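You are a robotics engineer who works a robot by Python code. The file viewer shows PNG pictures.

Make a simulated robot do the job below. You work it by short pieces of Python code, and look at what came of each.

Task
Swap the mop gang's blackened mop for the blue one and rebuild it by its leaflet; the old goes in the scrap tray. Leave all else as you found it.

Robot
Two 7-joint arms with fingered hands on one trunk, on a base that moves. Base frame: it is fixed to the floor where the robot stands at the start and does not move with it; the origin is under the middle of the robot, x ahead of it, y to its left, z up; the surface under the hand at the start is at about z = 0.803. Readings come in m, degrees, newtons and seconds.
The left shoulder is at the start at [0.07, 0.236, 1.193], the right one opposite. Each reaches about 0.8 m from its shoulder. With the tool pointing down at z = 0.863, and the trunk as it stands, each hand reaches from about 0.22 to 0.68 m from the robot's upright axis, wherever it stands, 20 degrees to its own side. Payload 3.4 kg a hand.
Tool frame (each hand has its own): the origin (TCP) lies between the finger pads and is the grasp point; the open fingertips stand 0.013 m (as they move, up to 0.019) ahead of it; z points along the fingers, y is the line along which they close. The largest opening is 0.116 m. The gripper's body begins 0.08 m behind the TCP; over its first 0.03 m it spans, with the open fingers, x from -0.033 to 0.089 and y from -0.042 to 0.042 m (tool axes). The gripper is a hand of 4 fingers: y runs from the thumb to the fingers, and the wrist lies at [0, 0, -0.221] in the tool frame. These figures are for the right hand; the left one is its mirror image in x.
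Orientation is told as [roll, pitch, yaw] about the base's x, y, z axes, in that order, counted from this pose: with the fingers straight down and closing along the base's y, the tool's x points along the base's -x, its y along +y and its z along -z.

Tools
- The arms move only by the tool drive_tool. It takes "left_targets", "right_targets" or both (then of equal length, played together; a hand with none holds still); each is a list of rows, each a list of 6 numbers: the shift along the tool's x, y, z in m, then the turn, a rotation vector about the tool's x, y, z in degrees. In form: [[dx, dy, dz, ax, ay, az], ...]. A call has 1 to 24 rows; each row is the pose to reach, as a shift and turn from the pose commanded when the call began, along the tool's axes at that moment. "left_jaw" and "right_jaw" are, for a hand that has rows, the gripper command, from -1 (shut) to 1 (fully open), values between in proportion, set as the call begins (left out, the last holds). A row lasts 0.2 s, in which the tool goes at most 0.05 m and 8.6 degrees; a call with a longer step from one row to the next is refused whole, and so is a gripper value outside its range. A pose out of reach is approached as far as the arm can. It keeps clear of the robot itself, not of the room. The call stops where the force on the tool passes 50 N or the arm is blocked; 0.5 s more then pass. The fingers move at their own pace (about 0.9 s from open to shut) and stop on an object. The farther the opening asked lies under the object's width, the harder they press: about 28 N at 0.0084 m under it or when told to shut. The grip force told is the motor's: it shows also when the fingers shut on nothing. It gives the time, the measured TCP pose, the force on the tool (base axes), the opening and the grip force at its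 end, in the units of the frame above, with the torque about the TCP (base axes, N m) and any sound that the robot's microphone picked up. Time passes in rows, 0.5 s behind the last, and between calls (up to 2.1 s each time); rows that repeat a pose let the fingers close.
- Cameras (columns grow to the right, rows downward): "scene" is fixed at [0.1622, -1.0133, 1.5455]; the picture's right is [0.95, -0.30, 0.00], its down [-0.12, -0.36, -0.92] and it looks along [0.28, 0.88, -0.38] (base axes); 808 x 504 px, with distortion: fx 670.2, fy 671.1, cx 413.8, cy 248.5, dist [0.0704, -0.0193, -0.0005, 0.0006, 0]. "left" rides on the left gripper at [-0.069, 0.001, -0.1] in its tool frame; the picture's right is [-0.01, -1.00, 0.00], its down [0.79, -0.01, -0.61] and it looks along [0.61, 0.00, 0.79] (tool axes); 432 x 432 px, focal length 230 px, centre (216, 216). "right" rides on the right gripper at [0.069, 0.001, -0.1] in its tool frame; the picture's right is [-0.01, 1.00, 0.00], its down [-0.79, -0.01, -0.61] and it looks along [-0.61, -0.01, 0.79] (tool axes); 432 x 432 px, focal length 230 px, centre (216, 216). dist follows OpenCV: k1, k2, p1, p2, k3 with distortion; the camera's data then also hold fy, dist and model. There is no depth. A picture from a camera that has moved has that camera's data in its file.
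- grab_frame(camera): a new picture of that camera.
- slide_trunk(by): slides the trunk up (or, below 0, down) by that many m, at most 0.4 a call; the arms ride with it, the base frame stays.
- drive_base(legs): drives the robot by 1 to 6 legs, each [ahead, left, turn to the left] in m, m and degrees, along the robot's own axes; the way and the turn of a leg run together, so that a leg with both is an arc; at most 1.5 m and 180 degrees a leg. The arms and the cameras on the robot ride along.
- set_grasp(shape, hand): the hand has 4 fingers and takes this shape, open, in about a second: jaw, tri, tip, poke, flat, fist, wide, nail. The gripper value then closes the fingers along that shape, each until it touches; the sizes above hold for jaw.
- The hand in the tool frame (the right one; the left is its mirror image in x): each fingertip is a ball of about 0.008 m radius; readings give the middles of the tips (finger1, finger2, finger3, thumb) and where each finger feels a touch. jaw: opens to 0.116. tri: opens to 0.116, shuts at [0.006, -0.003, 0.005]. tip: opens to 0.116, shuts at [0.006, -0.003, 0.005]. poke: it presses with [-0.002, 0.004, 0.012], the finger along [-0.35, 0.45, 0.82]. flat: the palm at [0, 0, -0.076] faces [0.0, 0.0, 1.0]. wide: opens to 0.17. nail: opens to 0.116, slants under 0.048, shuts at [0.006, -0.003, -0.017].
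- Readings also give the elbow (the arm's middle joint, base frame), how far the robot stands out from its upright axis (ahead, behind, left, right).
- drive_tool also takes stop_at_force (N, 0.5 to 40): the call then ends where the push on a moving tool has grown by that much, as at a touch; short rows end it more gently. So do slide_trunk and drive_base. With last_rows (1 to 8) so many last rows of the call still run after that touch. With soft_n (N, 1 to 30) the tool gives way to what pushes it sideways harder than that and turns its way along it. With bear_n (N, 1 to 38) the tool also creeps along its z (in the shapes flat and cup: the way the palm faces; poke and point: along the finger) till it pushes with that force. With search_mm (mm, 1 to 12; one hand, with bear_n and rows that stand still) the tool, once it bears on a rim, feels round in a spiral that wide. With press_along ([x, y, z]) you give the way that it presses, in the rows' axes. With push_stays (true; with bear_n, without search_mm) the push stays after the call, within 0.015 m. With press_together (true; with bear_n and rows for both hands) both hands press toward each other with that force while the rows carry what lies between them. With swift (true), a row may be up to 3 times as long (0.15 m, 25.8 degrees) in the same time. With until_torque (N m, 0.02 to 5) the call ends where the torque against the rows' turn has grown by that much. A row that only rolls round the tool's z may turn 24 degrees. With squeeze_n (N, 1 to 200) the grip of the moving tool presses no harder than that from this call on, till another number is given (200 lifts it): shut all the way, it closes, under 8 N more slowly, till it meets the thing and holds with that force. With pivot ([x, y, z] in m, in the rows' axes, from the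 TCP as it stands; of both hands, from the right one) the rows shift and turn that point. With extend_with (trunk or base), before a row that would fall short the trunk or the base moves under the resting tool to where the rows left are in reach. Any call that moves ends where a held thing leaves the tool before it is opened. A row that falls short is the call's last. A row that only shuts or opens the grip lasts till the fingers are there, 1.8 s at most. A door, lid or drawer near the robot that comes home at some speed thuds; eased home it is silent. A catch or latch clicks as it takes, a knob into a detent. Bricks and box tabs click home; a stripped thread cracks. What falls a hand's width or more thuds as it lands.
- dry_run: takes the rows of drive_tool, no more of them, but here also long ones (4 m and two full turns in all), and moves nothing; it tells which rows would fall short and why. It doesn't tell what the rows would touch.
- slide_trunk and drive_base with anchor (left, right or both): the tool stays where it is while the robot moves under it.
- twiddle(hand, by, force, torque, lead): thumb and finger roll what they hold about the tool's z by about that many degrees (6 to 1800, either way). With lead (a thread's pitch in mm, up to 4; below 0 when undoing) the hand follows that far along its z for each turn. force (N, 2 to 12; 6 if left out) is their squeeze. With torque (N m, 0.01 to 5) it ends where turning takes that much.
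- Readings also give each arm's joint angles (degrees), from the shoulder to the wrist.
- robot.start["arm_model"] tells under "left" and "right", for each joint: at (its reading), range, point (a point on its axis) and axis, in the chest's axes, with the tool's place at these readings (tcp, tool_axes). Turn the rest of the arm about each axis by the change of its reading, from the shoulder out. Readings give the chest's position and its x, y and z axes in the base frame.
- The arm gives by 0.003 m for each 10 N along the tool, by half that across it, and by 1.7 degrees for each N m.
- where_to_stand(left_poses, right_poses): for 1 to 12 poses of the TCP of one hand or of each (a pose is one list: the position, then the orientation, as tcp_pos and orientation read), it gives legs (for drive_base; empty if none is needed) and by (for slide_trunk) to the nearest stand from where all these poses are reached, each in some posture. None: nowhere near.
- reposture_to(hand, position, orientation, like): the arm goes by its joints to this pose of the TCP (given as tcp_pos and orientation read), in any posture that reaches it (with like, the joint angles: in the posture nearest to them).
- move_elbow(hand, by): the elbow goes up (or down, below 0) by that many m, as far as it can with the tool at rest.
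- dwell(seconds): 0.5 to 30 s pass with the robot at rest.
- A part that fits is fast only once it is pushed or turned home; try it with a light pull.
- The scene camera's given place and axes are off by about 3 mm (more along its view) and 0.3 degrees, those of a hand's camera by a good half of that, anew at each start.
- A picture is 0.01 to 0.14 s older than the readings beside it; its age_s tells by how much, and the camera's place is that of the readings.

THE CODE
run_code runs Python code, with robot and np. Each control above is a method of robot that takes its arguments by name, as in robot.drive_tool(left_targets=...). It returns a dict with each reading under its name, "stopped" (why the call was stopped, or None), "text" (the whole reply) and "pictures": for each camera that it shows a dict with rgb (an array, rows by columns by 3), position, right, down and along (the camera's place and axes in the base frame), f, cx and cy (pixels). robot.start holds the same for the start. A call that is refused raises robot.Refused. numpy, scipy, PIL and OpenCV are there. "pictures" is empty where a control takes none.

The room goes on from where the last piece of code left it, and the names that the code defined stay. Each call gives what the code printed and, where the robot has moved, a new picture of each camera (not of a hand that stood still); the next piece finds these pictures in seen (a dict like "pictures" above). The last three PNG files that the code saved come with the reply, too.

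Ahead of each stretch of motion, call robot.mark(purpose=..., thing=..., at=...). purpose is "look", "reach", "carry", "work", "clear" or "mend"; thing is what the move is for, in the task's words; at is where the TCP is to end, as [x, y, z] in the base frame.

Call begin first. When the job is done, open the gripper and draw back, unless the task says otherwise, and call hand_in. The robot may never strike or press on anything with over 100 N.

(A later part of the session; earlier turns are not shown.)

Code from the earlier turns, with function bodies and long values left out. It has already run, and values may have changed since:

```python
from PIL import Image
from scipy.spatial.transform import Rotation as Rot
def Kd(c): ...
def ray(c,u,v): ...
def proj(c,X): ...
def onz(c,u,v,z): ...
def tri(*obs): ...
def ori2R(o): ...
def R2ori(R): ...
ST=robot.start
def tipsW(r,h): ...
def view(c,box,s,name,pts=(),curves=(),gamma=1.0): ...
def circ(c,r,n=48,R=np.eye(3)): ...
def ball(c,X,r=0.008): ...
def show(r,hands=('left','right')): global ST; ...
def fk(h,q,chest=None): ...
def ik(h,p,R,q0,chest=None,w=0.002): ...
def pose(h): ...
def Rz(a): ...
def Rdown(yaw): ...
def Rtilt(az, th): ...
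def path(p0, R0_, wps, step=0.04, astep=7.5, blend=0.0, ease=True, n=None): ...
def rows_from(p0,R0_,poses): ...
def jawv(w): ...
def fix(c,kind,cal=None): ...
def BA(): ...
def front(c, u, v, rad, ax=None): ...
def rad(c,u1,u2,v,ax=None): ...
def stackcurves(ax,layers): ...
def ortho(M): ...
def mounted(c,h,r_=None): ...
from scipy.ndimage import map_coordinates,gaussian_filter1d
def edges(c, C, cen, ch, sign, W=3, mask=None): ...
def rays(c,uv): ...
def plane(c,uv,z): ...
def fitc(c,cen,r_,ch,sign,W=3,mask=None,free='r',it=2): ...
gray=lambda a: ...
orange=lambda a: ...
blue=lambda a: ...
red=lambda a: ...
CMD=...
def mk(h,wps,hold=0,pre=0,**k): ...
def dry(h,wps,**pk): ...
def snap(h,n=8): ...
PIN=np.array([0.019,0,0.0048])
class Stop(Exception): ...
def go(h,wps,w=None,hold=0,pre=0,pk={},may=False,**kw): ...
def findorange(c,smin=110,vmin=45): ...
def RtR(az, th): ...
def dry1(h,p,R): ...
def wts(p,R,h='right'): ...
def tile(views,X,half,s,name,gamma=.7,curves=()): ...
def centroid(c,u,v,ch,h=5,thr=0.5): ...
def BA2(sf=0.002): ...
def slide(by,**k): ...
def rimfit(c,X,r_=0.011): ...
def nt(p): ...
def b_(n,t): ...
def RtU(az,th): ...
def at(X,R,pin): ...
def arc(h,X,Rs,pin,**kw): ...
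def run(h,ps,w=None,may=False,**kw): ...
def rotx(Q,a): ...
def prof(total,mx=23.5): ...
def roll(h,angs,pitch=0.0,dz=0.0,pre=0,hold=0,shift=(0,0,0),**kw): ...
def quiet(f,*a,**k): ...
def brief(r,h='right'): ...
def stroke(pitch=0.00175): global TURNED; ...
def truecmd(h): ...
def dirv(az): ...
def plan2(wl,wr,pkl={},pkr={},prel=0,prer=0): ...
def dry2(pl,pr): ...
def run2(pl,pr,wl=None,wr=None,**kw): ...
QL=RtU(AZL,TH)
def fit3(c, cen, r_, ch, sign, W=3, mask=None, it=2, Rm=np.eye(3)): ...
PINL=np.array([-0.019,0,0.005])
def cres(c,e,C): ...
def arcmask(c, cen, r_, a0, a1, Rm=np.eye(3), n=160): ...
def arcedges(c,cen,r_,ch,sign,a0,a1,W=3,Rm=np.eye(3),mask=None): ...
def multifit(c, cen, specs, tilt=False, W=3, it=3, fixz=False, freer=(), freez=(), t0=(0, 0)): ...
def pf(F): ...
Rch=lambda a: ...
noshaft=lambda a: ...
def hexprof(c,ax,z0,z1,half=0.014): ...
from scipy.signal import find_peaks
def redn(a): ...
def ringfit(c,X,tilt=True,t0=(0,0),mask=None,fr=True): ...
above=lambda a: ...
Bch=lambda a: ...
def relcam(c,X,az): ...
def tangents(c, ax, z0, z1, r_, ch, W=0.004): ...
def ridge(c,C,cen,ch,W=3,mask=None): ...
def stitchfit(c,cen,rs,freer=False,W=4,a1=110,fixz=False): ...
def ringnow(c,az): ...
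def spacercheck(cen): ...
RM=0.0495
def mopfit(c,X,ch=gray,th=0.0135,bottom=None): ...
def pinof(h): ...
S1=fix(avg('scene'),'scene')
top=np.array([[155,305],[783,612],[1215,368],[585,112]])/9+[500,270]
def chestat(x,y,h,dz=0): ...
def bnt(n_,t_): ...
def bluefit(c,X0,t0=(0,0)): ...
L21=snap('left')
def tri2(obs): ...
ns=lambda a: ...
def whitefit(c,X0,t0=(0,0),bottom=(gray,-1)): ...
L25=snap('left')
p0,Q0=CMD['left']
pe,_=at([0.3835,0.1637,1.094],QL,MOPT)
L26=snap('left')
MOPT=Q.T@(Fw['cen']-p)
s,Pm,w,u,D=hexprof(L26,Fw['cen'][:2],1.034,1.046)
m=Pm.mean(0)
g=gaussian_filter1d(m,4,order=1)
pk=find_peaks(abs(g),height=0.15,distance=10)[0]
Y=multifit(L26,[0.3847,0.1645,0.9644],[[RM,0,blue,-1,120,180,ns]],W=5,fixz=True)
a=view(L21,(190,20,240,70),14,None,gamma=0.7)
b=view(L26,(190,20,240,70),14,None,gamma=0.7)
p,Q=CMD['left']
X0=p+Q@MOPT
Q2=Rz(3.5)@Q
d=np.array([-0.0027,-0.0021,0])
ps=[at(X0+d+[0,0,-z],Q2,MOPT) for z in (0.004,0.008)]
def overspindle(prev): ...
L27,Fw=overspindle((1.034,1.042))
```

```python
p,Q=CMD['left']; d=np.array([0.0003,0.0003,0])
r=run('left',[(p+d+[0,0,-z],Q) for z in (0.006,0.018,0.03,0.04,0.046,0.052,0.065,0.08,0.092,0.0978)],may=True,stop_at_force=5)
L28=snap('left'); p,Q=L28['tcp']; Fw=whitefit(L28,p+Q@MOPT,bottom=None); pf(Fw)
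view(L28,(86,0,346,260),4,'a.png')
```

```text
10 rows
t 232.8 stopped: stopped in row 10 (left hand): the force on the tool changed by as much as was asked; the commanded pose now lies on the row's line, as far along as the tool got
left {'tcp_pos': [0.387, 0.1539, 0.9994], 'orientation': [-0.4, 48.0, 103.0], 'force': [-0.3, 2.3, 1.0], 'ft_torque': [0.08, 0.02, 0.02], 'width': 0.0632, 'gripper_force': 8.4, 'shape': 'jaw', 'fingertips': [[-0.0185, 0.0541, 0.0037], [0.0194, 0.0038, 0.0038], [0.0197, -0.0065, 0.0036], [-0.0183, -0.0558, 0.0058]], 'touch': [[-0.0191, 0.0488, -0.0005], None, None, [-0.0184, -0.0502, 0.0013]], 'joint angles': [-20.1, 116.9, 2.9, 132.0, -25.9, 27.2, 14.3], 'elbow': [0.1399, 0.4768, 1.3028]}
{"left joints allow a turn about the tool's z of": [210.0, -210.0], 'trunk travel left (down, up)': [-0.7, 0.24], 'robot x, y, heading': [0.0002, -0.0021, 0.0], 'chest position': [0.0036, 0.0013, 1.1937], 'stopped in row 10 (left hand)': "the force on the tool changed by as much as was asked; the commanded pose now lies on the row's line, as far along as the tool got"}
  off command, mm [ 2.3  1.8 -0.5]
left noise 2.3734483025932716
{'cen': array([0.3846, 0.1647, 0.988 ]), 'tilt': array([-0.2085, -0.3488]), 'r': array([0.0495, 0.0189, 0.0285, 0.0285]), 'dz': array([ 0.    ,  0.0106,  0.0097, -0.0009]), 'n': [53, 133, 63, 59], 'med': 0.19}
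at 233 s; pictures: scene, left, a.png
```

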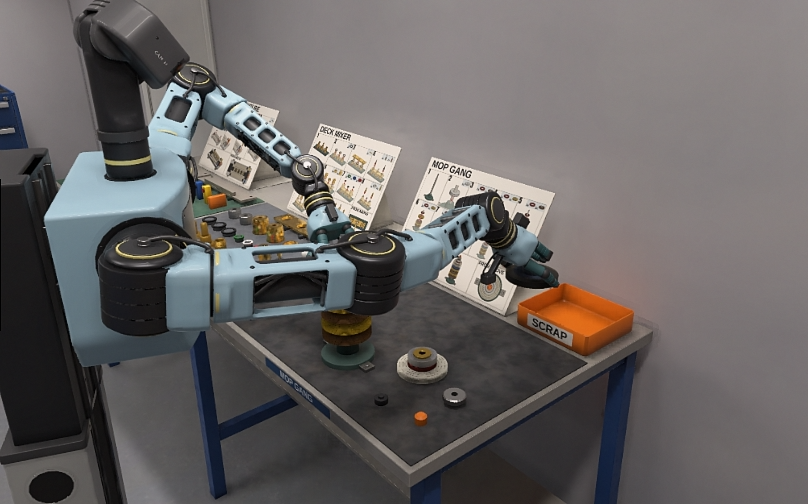

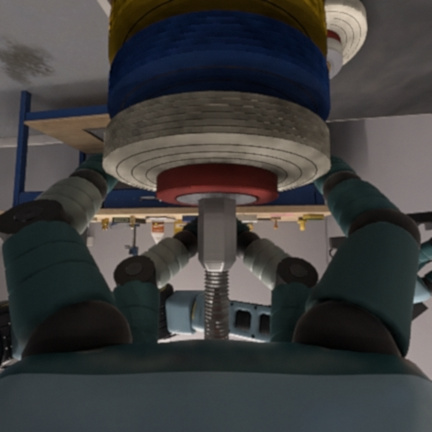

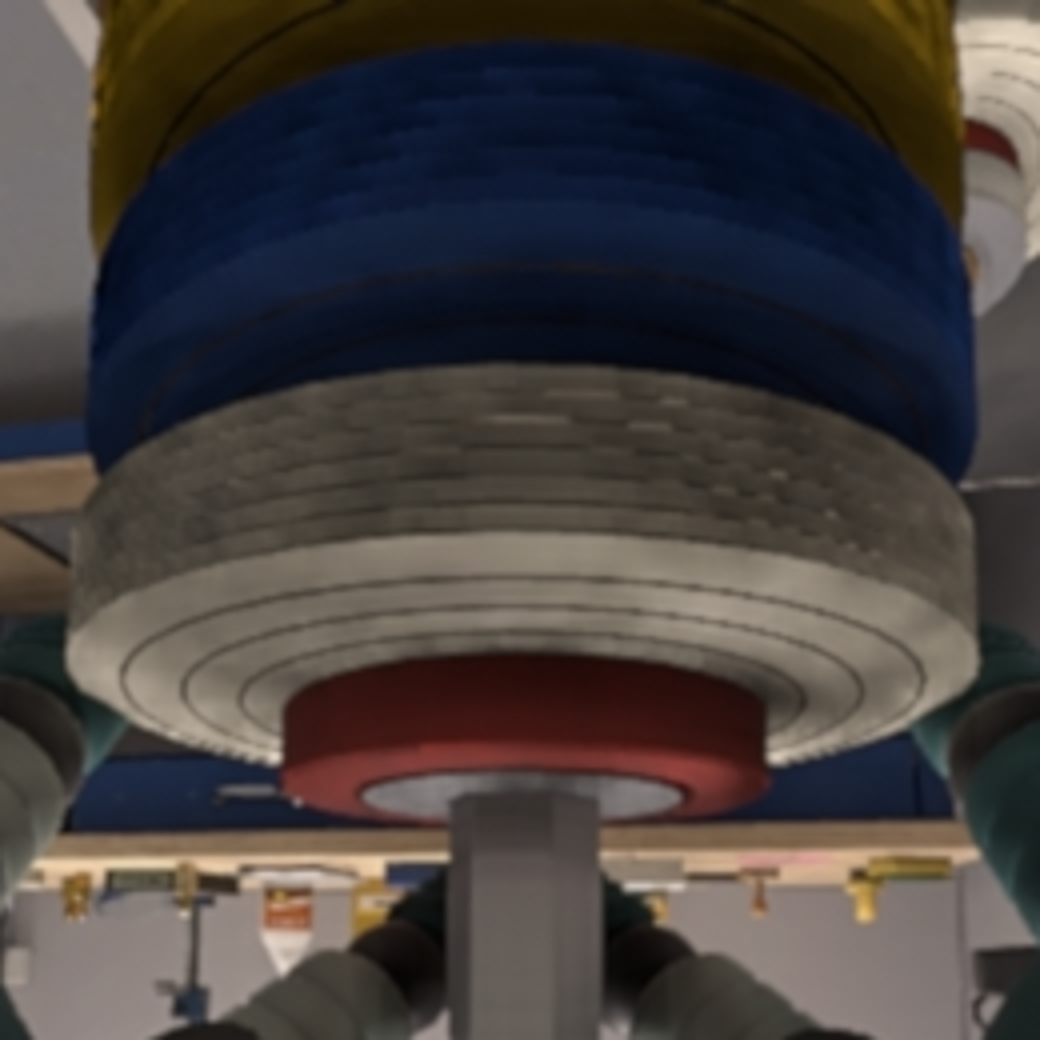

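```python
p,Q=CMD['left']; pe,_=at([0.357,0.315,1.015],Q,PINL)
robot.mark(purpose='clear',thing='white mop with its spacer',at=list(map(float,pe)))
r=go('left',[(p-0.06*dirv(-77)+[0,0,0.004],Q),(pe,Q)],w=0.116,pre=3,pk=dict(step=0.035,blend=0.6))
L29=snap('left')
view(L29,(136,60,296,260),5,'a.png',gamma=0.8)
R22=snap('right'); view(R22,(66,0,366,260),3,'b.png',gamma=0.7)
```

```text
9 rows
t 236.0 stopped: None
left {'tcp_pos': [0.3592, 0.3033, 1.0337], 'orientation': [-0.4, 48.2, 103.0], 'force': [0.2, 0.0, 0.3], 'ft_torque': [-0.01, -0.02, -0.01], 'width': 0.1155, 'gripper_force': 0.0, 'shape': 'jaw', 'fingertips': [[-0.0191, 0.0655, 0.0044], [0.0194, 0.0658, 0.0055], [0.0192, -0.0661, 0.0046], [-0.0178, -0.0665, 0.0046]], 'joint angles': [22.5, 120.7, -42.3, 121.1, -15.9, 55.2, -8.0], 'elbow': [0.0431, 0.4825, 1.3164]}
{"left joints allow a turn about the tool's z of": [180.0, -210.0], 'trunk travel left (down, up)': [-0.7, 0.24], 'robot x, y, heading': [0.0002, -0.0021, 0.0], 'chest position': [0.0034, 0.0011, 1.1938]}
  off command, mm [ 0.2 -2.9  1.2]
left noise 3.053223347071622
right noise 3.0094484874275462
at 236 s; pictures: scene, left, a.png, b.png
```

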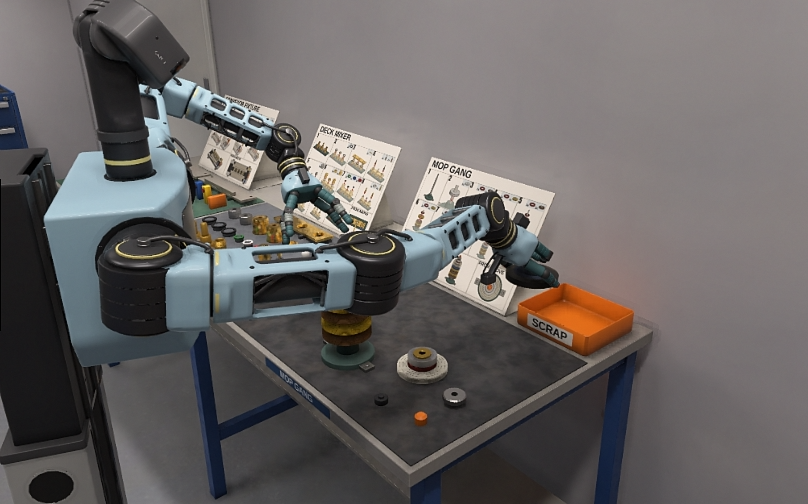

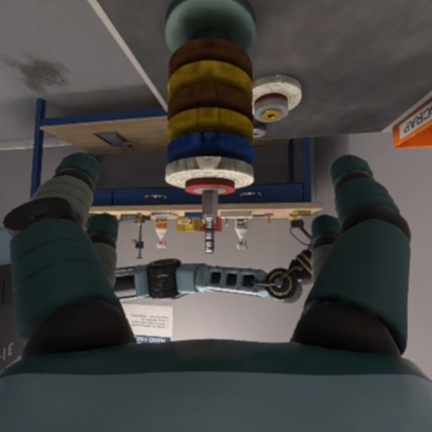

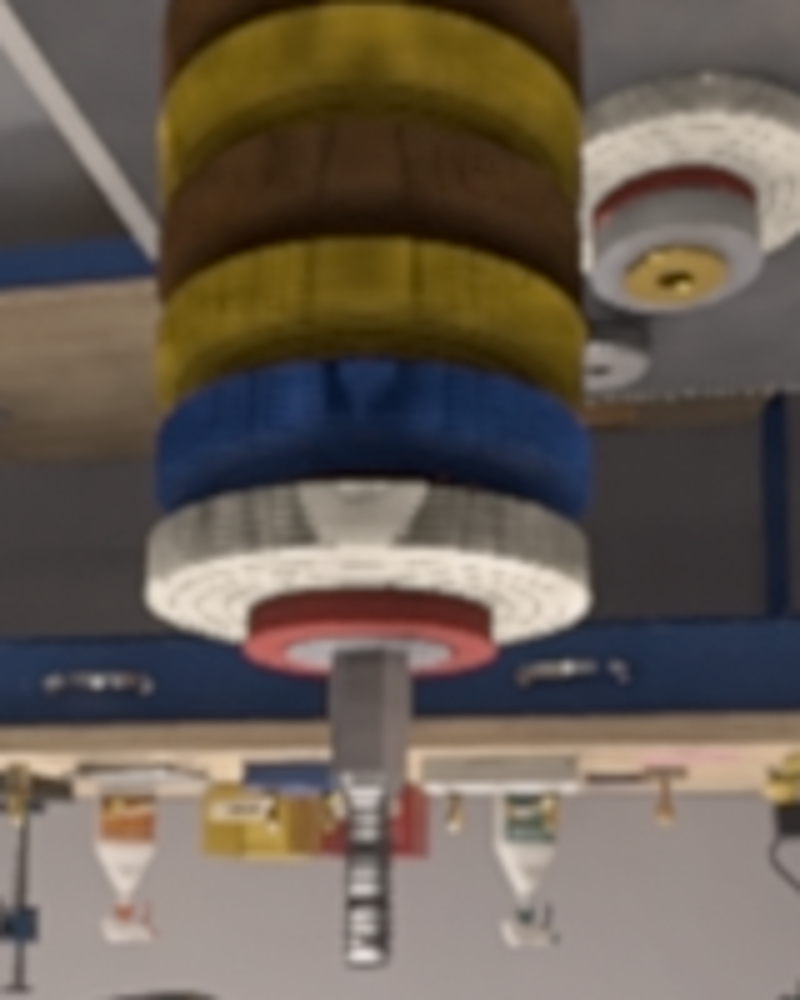

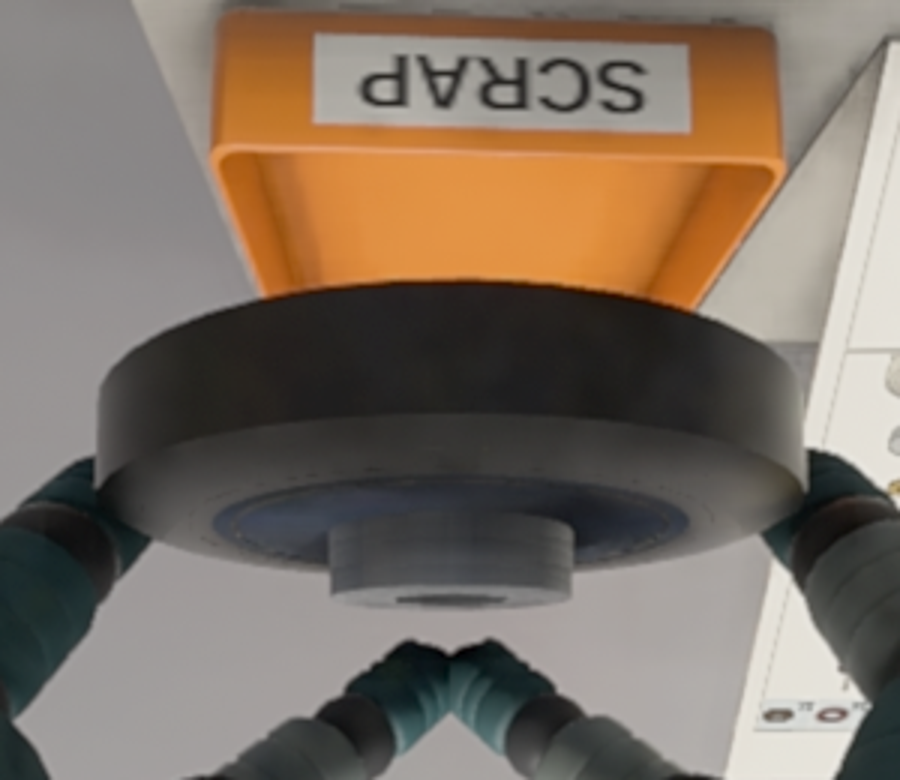

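```python
FRc=tri2([(S1,top[1]),(R22,(66+210/3,144/3))]); FLc=tri2([(S1,top[0]),(R22,(66+788/3,158/3))])
print(FRc.round(3),np.round(nt(FRc[:2]),3),FLc.round(3),np.round(nt(FLc[:2]),3))
def base_move(legs,**k):
    b0=np.array(ST['robot x, y, heading']); r=robot.drive_base(legs=legs,**k); show(r); b1=np.array(ST['robot x, y, heading']); Rb=Rz(b1[2]-b0[2])
    for h in ('left','right'):
        if k.get('anchor') not in (h,'both'):
            CMD[h]=(np.r_[b1[:2],0]+Rb@(CMD[h][0]-np.r_[b0[:2],0]),Rb@CMD[h][1])
        t=truecmd(h); print(h,'true cmd - mine',((t-CMD[h][0])*1000).round(1),'turn off',np.degrees(Rot.from_matrix(pose(h)[1]@CMD[h][1].T).as_rotvec()).round(1))
        CMD[h]=(t,CMD[h][1])
    return r
robot.mark(purpose='carry',thing='blackened mop to the scrap tray',at=[0.89,0.14,0.83])
r=base_move([[0.142,0.012,35]],anchor='right')
```

```text
[0.843 0.014 0.852] [ 0.78  -0.319] [0.759 0.162 0.869] [ 0.761 -0.15 ]
t 242.6 stopped: None
left {'tcp_pos': [0.2355, 0.5078, 1.0348], 'orientation': [-0.5, 48.1, 139.1], 'force': [-0.5, -0.1, -0.3], 'ft_torque': [0.0, 0.0, 0.02], 'width': 0.1155, 'gripper_force': 0.1, 'shape': 'jaw', 'fingertips': [[-0.0191, 0.0655, 0.0044], [0.0194, 0.0658, 0.0055], [0.0192, -0.0661, 0.0046], [-0.0178, -0.0665, 0.0046]], 'joint angles': [22.2, 120.5, -41.9, 120.8, -16.0, 55.5, -7.7], 'elbow': [-0.1219, 0.4679, 1.3109]}
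right {'tcp_pos': [0.7311, 0.0555, 1.011], 'orientation': [0.1, -48.3, 26.1], 'force': [0.5, 0.0, -1.1], 'ft_torque': [0.01, 0.0, -0.02], 'width': 0.06, 'gripper_force': 7.8, 'shape': 'tip', 'fingertips': [[0.0187, 0.0564, 0.0054], [-0.0191, 0.0062, 0.0039], [-0.0191, -0.0044, 0.0042], [0.0188, -0.0519, 0.0042]], 'touch': [[0.0182, 0.0498, 0.003], None, None, [0.0193, -0.0497, 0.0038]], 'joint angles': [76.3, 92.8, -84.1, 135.4, -139.2, 58.7, 157.9], 'elbow': [0.4966, -0.3073, 1.1893]}
{'trunk travel left (down, up)': [-0.699, 0.241], 'robot x, y, heading': [0.1247, 0.0555, 36.3], 'chest position': [0.1263, 0.0542, 1.1916]}
left true cmd - mine [ 4.8 -6.9  1.4] turn off [-0.  -0.1 -0.1]
right true cmd - mine [-8.2 12.5  2. ] turn off [ 0.2 -0.2  1.2]
at 243 s; pictures: scene, right, left
```

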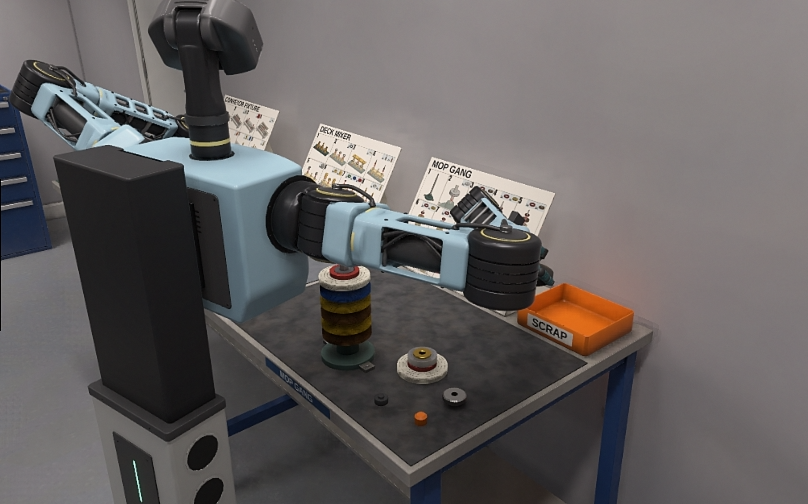

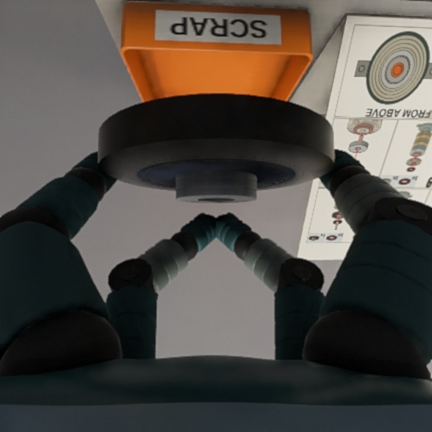

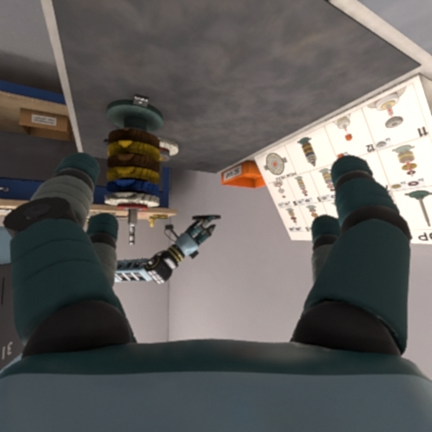

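```python
CMD['right']=(CMD['right'][0],pose('right')[1])
R23=snap('right')
def traycurves(n0,n1,t0,t1,z):
    C=[bnt(n0,t0),bnt(n0,t1),bnt(n1,t1),bnt(n1,t0)]; return np.vstack([np.c_[np.linspace(C[i],C[(i+1)%4],25),np.full(25,z)] for i in range(4)])
TB=[traycurves(0.792,0.965,-0.313,-0.123,z) for z in (0.848,0.803)]
view(R23,(96,0,336,130),6,'a.png',curves=TB)
for nm,c,uv in (('R22',R22,[(66+212/3,147/3),(66+786/3,160/3),(66+480/3,150/3)]),):
    print(nm,[np.round(nt(x[:2]),3).tolist() for x in plane(c,np.array(uv),0.848)])
```

```text
right noise 3.631402939563976
R22 [[0.785, -0.32], [0.785, -0.136], [0.784, -0.236]]
at 243 s; pictures: a.png
```

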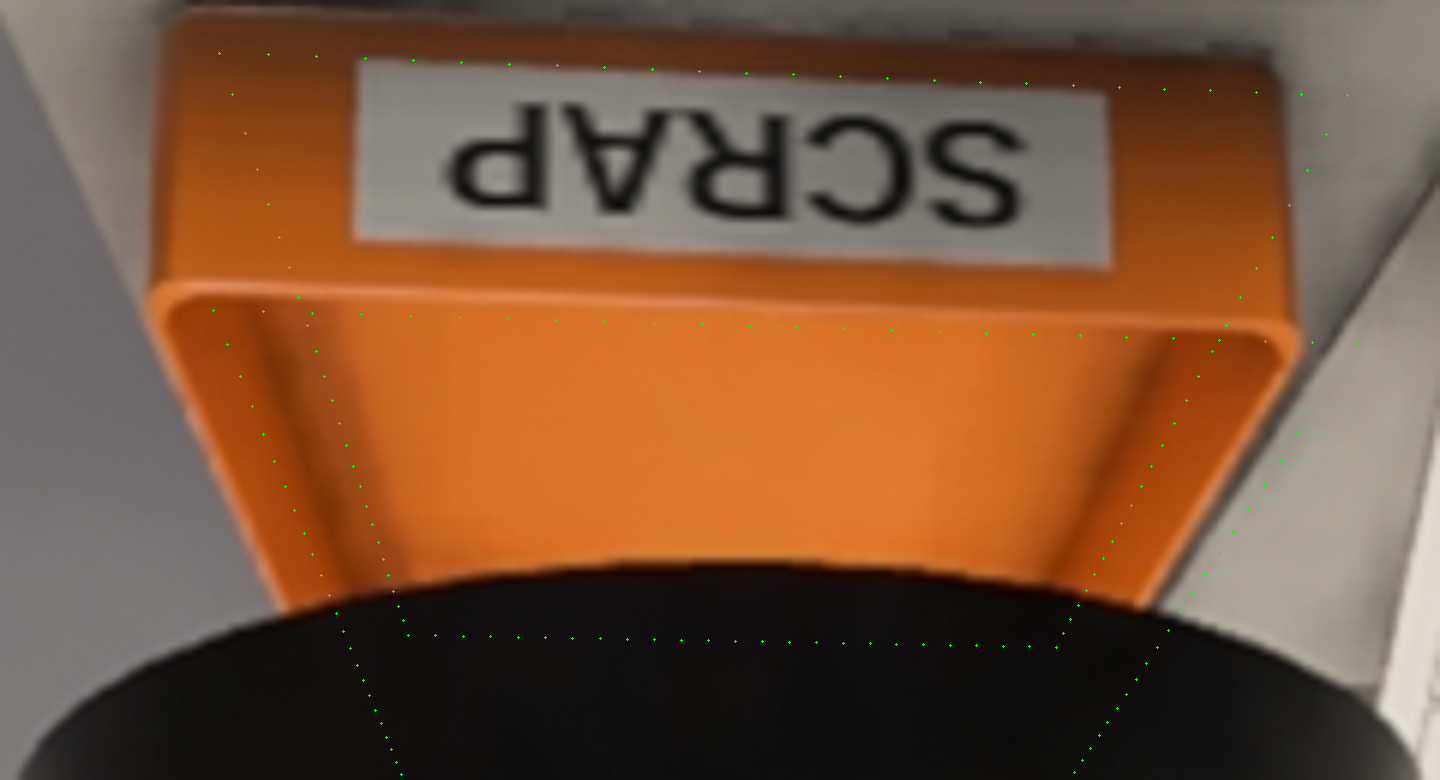

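```python
uvb=np.array([[165,8],[1283,60]])/6+[96,0]; uvt=np.array([[143,281],[1305,322]])/6+[96,0]
print([np.round(nt(x[:2]),3).tolist() for x in plane(R23,uvb,0.803)])
for z in (0.845,0.85,0.855): print(z,[np.round(nt(x[:2]),3).tolist() for x in plane(R23,uvt,z)])
Fk=multifit(R23,pinof('right')+[0,0,0.006],[[RM,0,gray,-1,0,60,None],[RM,-0.012,orange,1,0,35,None],[RM,0,gray,1,110,150,None]],W=6,tilt=True); pf(Fk); print(pinof('right').round(4))
TP=bnt(0.866,-0.229); QT=RtR(23.2,27)
pe,_=at([*TP,0.838],QT,PIN); print(pe)
for z in (0.838,0.812):
    print(dry1('right',*at([*TP,z],QT,PIN))[:250])
```

```text
[[0.785, -0.319], [0.786, -0.137]]
0.845 [[0.79, -0.324], [0.791, -0.132]]
0.85 [[0.784, -0.321], [0.785, -0.135]]
0.855 [[0.778, -0.319], [0.779, -0.138]]
{'cen': array([0.7228, 0.0527, 0.9987]), 'tilt': array([-0.7715,  1.9782]), 'r': array([0.0495, 0.0495, 0.0495]), 'dz': array([ 0.   , -0.012,  0.   ]), 'n': [31, 27, 35], 'med': 0.13}
[0.7221 0.0536 0.9938]
[0.8996 0.1366 0.8509]
every row is in reach
right fingertips at the last pose, as now bent (base frame): [[0.864, 0.183, 0.838], [0.915, 0.15, 0.856], [0.919, 0.14, 0.856], [0.907, 0.083, 0.838]]
every row is in reach
right fingertips at the last pose, as now bent (base frame): [[0.864, 0.183, 0.812], [0.915, 0.15, 0.83], [0.919, 0.14, 0.83], [0.907, 0.083, 0.812]]
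at 243 s; pictures: scene
```

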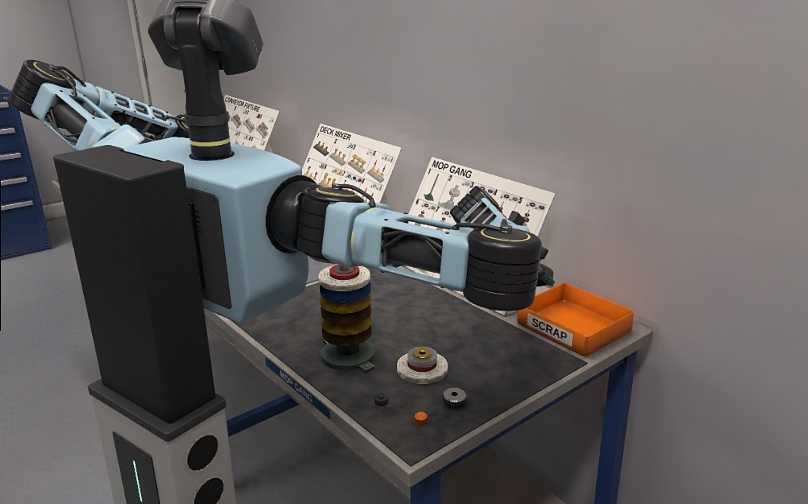

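```python
TP=bnt(0.870,-0.228)
robot.mark(purpose='carry',thing='blackened mop into the scrap tray',at=list(map(float,at([*TP,0.813],QT,PIN)[0])))
wps=[at([*bnt(0.855,-0.228),0.925],RtR(23.2,29),PIN),at([*TP,0.885],QT,PIN),at([*TP,0.845],QT,PIN)]
r=go('right',wps,pk=dict(step=0.035,blend=0.7))
R24=snap('right'); print(pinof('right').round(4),np.round(nt(pinof('right')[:2]),3))
TB=[traycurves(0.785,0.957,-0.320,-0.136,z) for z in (0.849,0.806)]
view(R24,(0,0,432,300),3,'a.png',curves=TB,gamma=0.8)
```

```text
9 rows
t 246.0 stopped: None
right {'tcp_pos': [0.904, 0.1395, 0.8582], 'orientation': [0.0, -27.1, 23.3], 'force': [-0.8, -0.8, -0.2], 'ft_torque': [0.01, -0.04, 0.01], 'width': 0.06, 'gripper_force': 8.4, 'shape': 'tip', 'fingertips': [[0.0187, 0.0564, 0.0054], [-0.0191, 0.0062, 0.0039], [-0.0191, -0.0044, 0.0042], [0.0188, -0.0519, 0.0042]], 'touch': [[0.0183, 0.05, 0.0036], None, None, [0.019, -0.0494, 0.0051]], 'joint angles': [71.1, 41.3, -82.3, 52.2, -111.5, 52.9, 119.4], 'elbow': [0.5868, -0.0986, 1.1242]}
{"right joints allow a turn about the tool's z of": [50.0, -290.0], 'trunk travel left (down, up)': [-0.699, 0.241], 'robot x, y, heading': [0.1247, 0.0555, 36.3], 'chest position': [0.128, 0.056, 1.1947]}
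  off command, mm [1.1 0.4 0.3]
right noise 2.998191540604339
[0.8898 0.1358 0.8454] [ 0.871 -0.226]
at 246 s; pictures: scene, right, a.png
```

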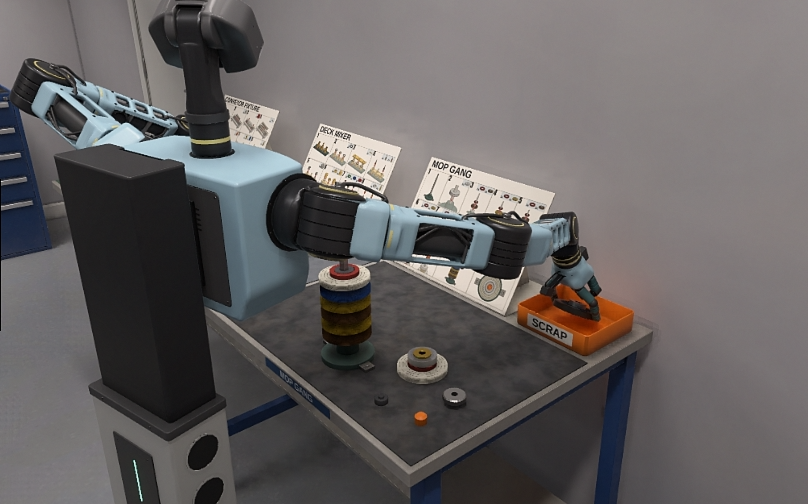

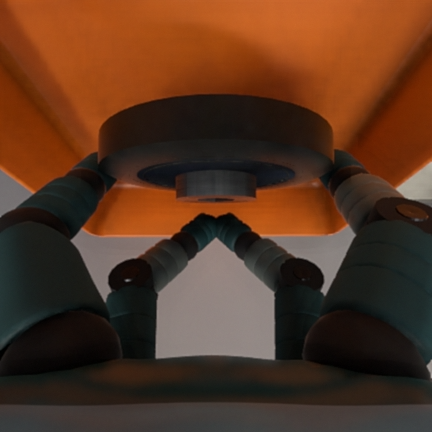

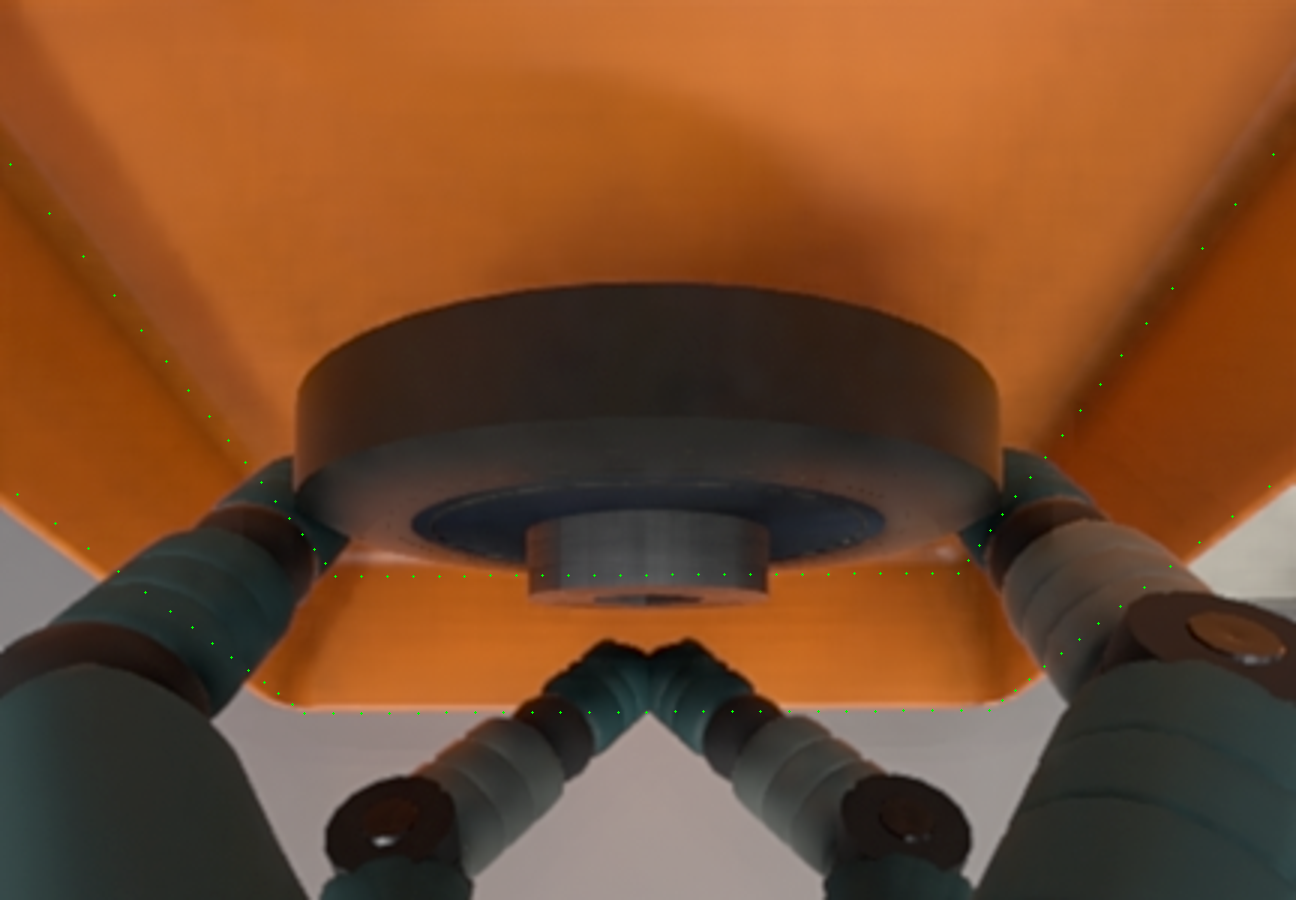

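```python
p,Q=CMD['right']; nn=np.array([0.919,0.394,0])
r=run('right',[(p+[0,0,-z]-nn*b,Q) for z,b in ((0.006,0),(0.014,0),(0.022,0.002),(0.028,0.003),(0.032,0.003))],may=True,stop_at_force=4)
R25=snap('right'); print(pinof('right').round(4))
view(R25,(0,0,432,300),3,'a.png',gamma=0.8)
```

```text
5 rows
t 247.9 stopped: None
right {'tcp_pos': [0.9006, 0.1387, 0.8275], 'orientation': [0.0, -27.2, 23.3], 'force': [0.5, 0.2, 0.7], 'ft_torque': [0.04, -0.03, 0.06], 'width': 0.06, 'gripper_force': 7.9, 'shape': 'tip', 'fingertips': [[0.0187, 0.0564, 0.0054], [-0.0191, 0.0062, 0.0039], [-0.0191, -0.0044, 0.0042], [0.0188, -0.0519, 0.0042]], 'touch': [[0.0177, 0.0496, 0.002], None, None, [0.0191, -0.0484, 0.004]], 'joint angles': [68.2, 39.2, -82.5, 48.8, -111.7, 49.3, 118.9], 'elbow': [0.5839, -0.0926, 1.1127]}
{"right joints allow a turn about the tool's z of": [50.0, -290.0], 'trunk travel left (down, up)': [-0.699, 0.241], 'robot x, y, heading': [0.1247, 0.0555, 36.3], 'chest position': [0.1276, 0.056, 1.1947]}
  off command, mm [0.4 0.8 1.6]
right noise 2.2664419141449637
[0.8864 0.135  0.8147]
at 248 s; pictures: scene, right, a.png
```

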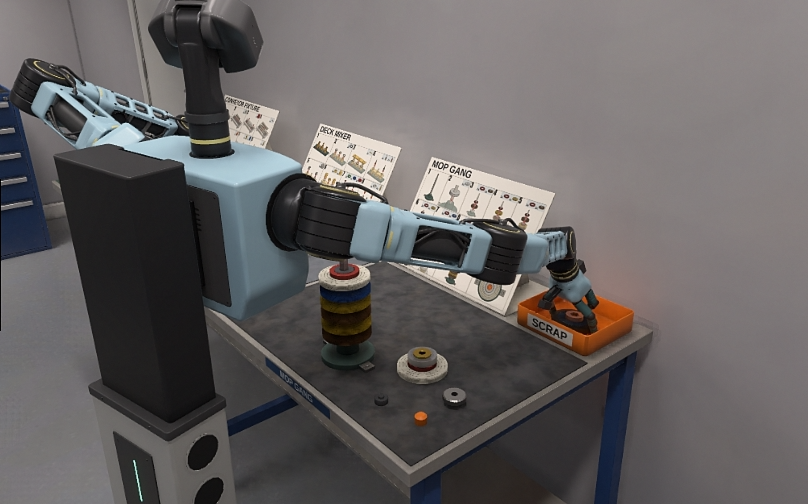

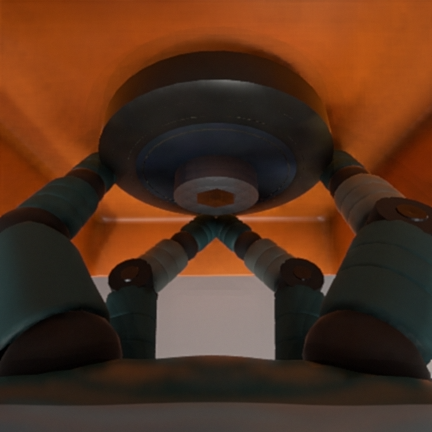

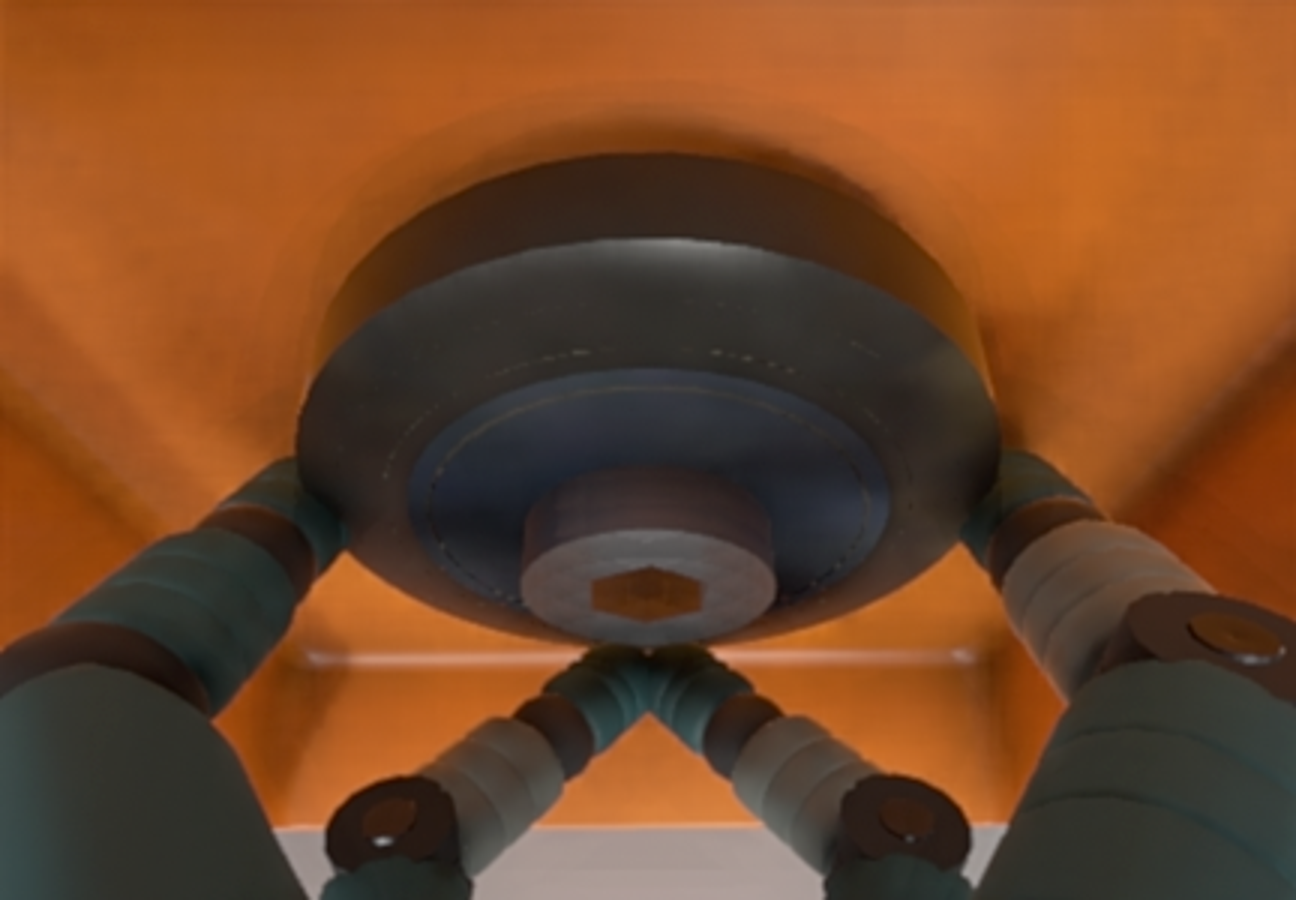

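```python
p,Q=CMD['right']
robot.mark(purpose='clear',thing='blackened mop in the scrap tray',at=list(map(float,p+[-0.06,-0.025,0.125])))
r=go('right',[(p+[0,0,0.06],Q),(p+[-0.06,-0.025,0.125],RtR(40,22))],w=0.113,pre=3,pk=dict(step=0.04,blend=0.6))
R26=snap('right'); view(R26,(0,0,432,300),2,'a.png',gamma=0.8)
QA=Rdown(190); PA3=np.array([0.514,0.0675,0.95])
q=np.array(ST['right_joint angles'])
for yaw,X in ((70,[0.76,0.1,0.95]),(110,[0.68,0.09,0.95]),(150,[0.6,0.08,0.95]),(190,PA3)):
    q,e=ik('right',np.array(X),Rdown(yaw),q); print(yaw,round(e,1),q.round(0))
for f in np.linspace(1,0,5):
    q,e=ik('right',PA3,QA,q,chestat(0.125*f,0.055*f,36.3*f)); print(f,round(e,1),q.round(0))
print(dry1('right',PA3,QA)[:300])
```

```text
8 rows
t 251.0 stopped: None
right {'tcp_pos': [0.841, 0.1146, 0.9532], 'orientation': [-0.2, -22.3, 40.1], 'force': [0.5, -0.6, 0.4], 'ft_torque': [0.02, 0.01, -0.02], 'width': 0.1131, 'gripper_force': 0.1, 'shape': 'tip', 'fingertips': [[0.0186, 0.0651, 0.0048], [-0.0186, 0.0641, 0.0052], [-0.0191, -0.0637, 0.0053], [0.0197, -0.0655, 0.0046]], 'joint angles': [77.2, 58.5, -78.0, 79.2, -103.4, 68.4, 107.4], 'elbow': [0.5852, -0.1771, 1.163]}
{"right joints allow a turn about the tool's z of": [60.0, -280.0], 'trunk travel left (down, up)': [-0.699, 0.241], 'robot x, y, heading': [0.1247, 0.0555, 36.3], 'chest position': [0.1278, 0.0557, 1.1947]}
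  off command, mm [0.8 1.7 2.3]
right noise 5.065751842683566
70 0.0 [ 81.  54. -81.  80. -96.  91.  82.]
110 0.0 [ 80.  63. -82. 103. -95.  90.  56.]
150 0.0 [ 79.  69. -83. 122. -95.  90.  29.]
190 0.0 [ 79.  72. -84. 140. -96.  90.   4.]
1.0 0.0 [ 79.  72. -84. 139. -96.  90.   4.]
0.75 0.0 [ 80.  54. -84. 123. -96.  91.  -4.]
0.5 0.0 [ 82.  36. -85. 105. -96.  92. -13.]
0.25 0.0 [ 83.  17. -86.  83. -96.  91. -25.]
0.0 0.0 [ 85.  -6. -87.  53. -96.  90. -41.]
every row is in reach
right fingertips at the last pose, as now bent (base frame): [[0.544, 0.007, 0.945], [0.507, 0.001, 0.945], [0.484, 0.127, 0.945], [0.522, 0.135, 0.945]]
at 251 s; pictures: scene, right, a.png
```

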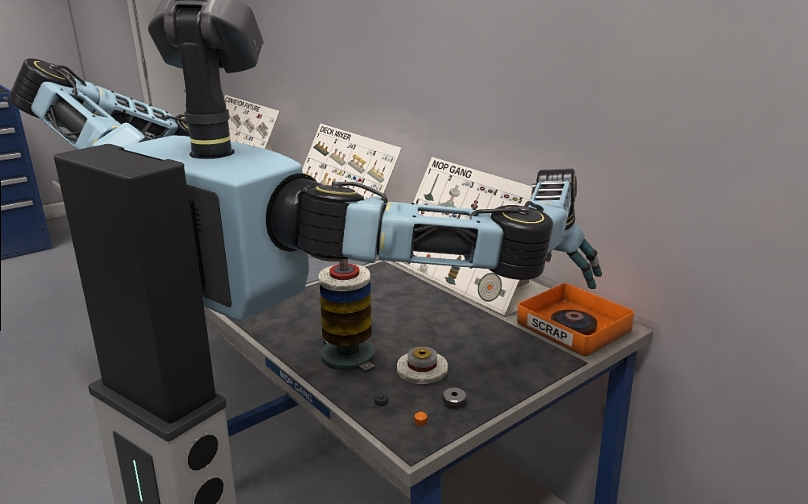

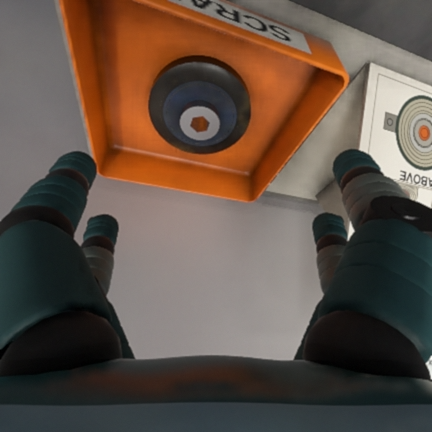

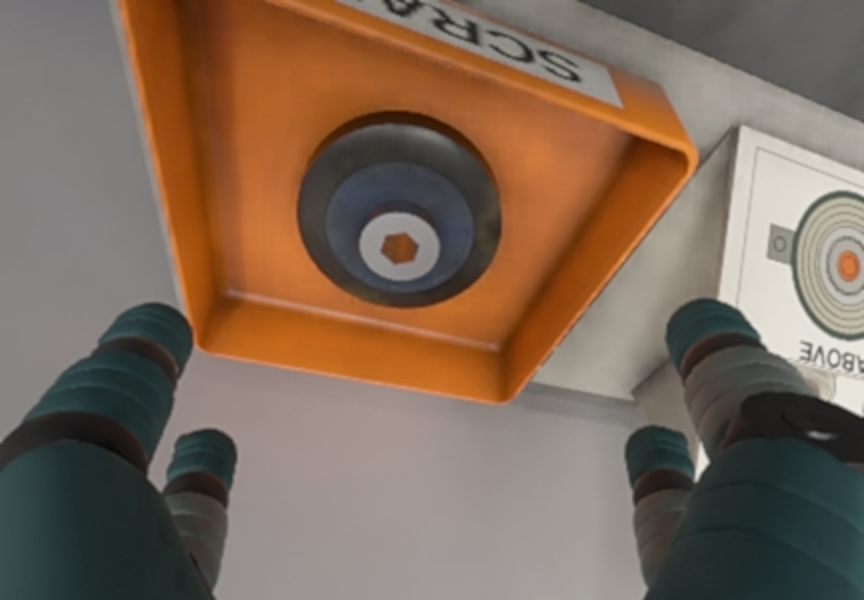

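```python
robot.mark(purpose='reach',thing='second white mop with spacer, flange and washer',at=[0.514,0.0675,0.816])
r=go('right',[([0.70,0.075,0.96],Rdown(105)),([0.53,0.06,0.94],QA)],w=0.116,pk=dict(step=0.045,astep=8.2,blend=2.0))
b=np.array(ST['robot x, y, heading']); dxy=Rz(-b[2]/2)[:2,:2]@(np.array([0.0,-0.002])-b[:2]); k=np.sinc(np.radians(b[2]/2)/np.pi); leg=[float(dxy[0]/k),float(dxy[1]/k),float(-b[2]+0.6)]; print(leg)
r=base_move([leg],anchor='right')
```

```text
20 rows
t 255.5 stopped: None
right {'tcp_pos': [0.5292, 0.0591, 0.9415], 'orientation': [-0.1, 0.0, -169.7], 'force': [0.9, -0.6, 0.0], 'ft_torque': [-0.02, 0.03, -0.03], 'width': 0.1158, 'gripper_force': 0.2, 'shape': 'tip', 'fingertips': [[0.0195, 0.0652, 0.0045], [-0.0188, 0.0654, 0.0048], [-0.0189, -0.0657, 0.0049], [0.0197, -0.0664, 0.0044]], 'joint angles': [80.0, 74.7, -85.9, 138.2, -95.9, 88.2, -0.5], 'elbow': [0.5511, -0.2448, 1.1734]}
{"right joints allow a turn about the tool's z of": [170.0, -170.0], 'trunk travel left (down, up)': [-0.699, 0.241], 'robot x, y, heading': [0.1247, 0.0555, 36.3], 'chest position': [0.1266, 0.0547, 1.1897]}
  off command, mm [-0.8 -0.9  1.5]
[-0.13871539391898416, -0.01606155129030575, -35.699999999999996]
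t 261.2 stopped: None
left {'tcp_pos': [0.3552, 0.2977, 1.0338], 'orientation': [-0.4, 48.0, 102.9], 'force': [0.2, -0.3, 0.3], 'ft_torque': [-0.02, -0.01, 0.0], 'width': 0.1155, 'gripper_force': 0.1, 'shape': 'jaw', 'fingertips': [[-0.0191, 0.0655, 0.0044], [0.0194, 0.0658, 0.0055], [0.0192, -0.0661, 0.0046], [-0.0178, -0.0665, 0.0046]], 'joint angles': [22.3, 120.6, -42.2, 121.1, -16.0, 55.1, -7.9], 'elbow': [0.039, 0.4774, 1.3164]}
right {'tcp_pos': [0.5271, 0.0549, 0.9411], 'orientation': [-0.1, 0.0, -170.5], 'force': [0.9, 0.6, -0.2], 'ft_torque': [-0.01, 0.0, 0.01], 'width': 0.1158, 'gripper_force': 0.0, 'shape': 'tip', 'fingertips': [[0.0195, 0.0652, 0.0045], [-0.0188, 0.0654, 0.0048], [-0.0189, -0.0657, 0.0049], [0.0197, -0.0664, 0.0044]], 'joint angles': [84.5, -5.7, -86.9, 51.5, -96.5, 89.2, -42.6], 'elbow': [0.3368, -0.1864, 1.1706]}
{'trunk travel left (down, up)': [-0.701, 0.239], 'robot x, y, heading': [0.0005, -0.0008, 0.2], 'chest position': [-0.0004, -0.0021, 1.194]}
left true cmd - mine [-2.7 -2.7  0. ] turn off [ 0.  -0.  -0.3]
right true cmd - mine [-3.6 -6.4 -0.1] turn off [ 0.1  0.  -0.5]
at 261 s; pictures: scene, right, left
```

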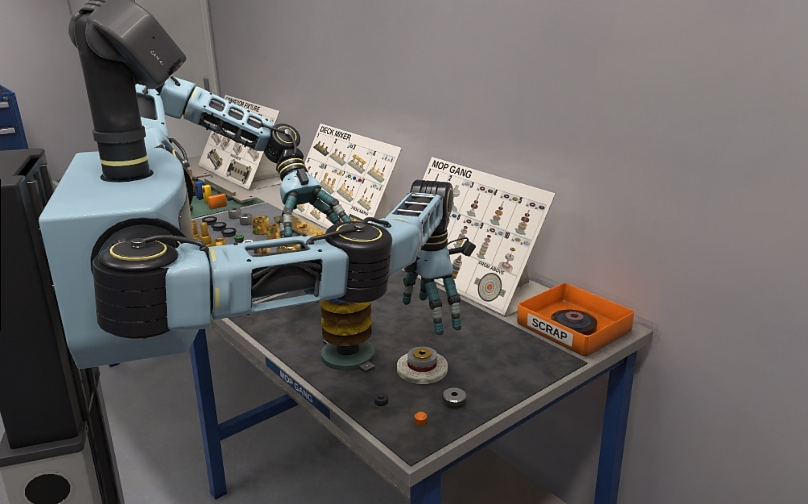

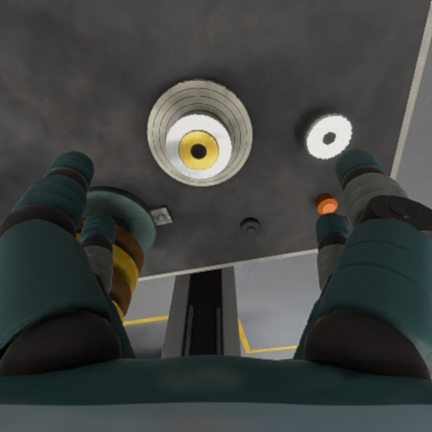

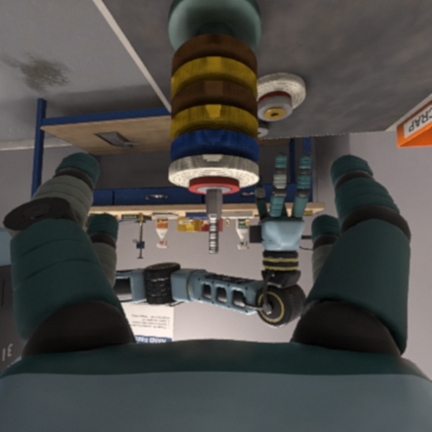

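```python
for h in ('left','right'): CMD[h]=(CMD[h][0],pose(h)[1])
R27=snap('right'); L30=snap('left')
for nm,c in (('L29',L29),('L30',L30)):
    X,D=tangents(c,[0.385,0.1645],0.978,0.985,RM,gray,0.006); X2,D=tangents(c,[0.385,0.1645],0.955,0.962,RM,blue,0.006); X3,D=tangents(c,[0.385,0.1645],0.932,0.939,RM,orange,0.006); print(nm,X.round(4),X2.round(4),X3.round(4))
A0=fitc(R27,[0.514,0.0675,0.8165],RM,gray,-1,W=8,mask=lambda a:a[1]<150,free='z'); print('mop',A0)
Fl_=fitc(R27,[*A0[0][:2],0.8425],0.0255,gray,-1,W=5,mask=lambda a:a[1]<150,free='r'); print('flange',Fl_)
Wa=fitc(R27,[*A0[0][:2],0.845],0.0155,orange,-1,W=5,free='r'); print('washer',Wa)
Wh=fitc(R27,[*Wa[0][:2],0.845],0.006,Rch,1,W=3,free='r'); print('hole',Wh)
view(R27,(136,70,266,200),10,'a.png',curves=[circ(A0[0],RM),circ(Fl_[0],Fl_[1]),circ(Wa[0],Wa[1]),circ(Wh[0],Wh[1],20)])
```

```text
right noise 3.383306804892332
left noise 3.492276082814639
L29 [0.3848 0.1671] [0.3861 0.1659] [0.3858 0.1622]
L30 [0.3838 0.168 ] [0.3856 0.1654] [0.3852 0.1631]
mop (array([0.5164, 0.0678, 0.8201]), 0.0495, 67, 0.09)
flange (array([0.5163, 0.0677, 0.8425]), 0.0287, 61, 0.12)
washer (array([0.5154, 0.0676, 0.845 ]), 0.01737, 120, 0.09)
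hole (array([0.5152, 0.0676, 0.845 ]), 0.00683, 120, 0.08)
at 261 s; pictures: a.png
```

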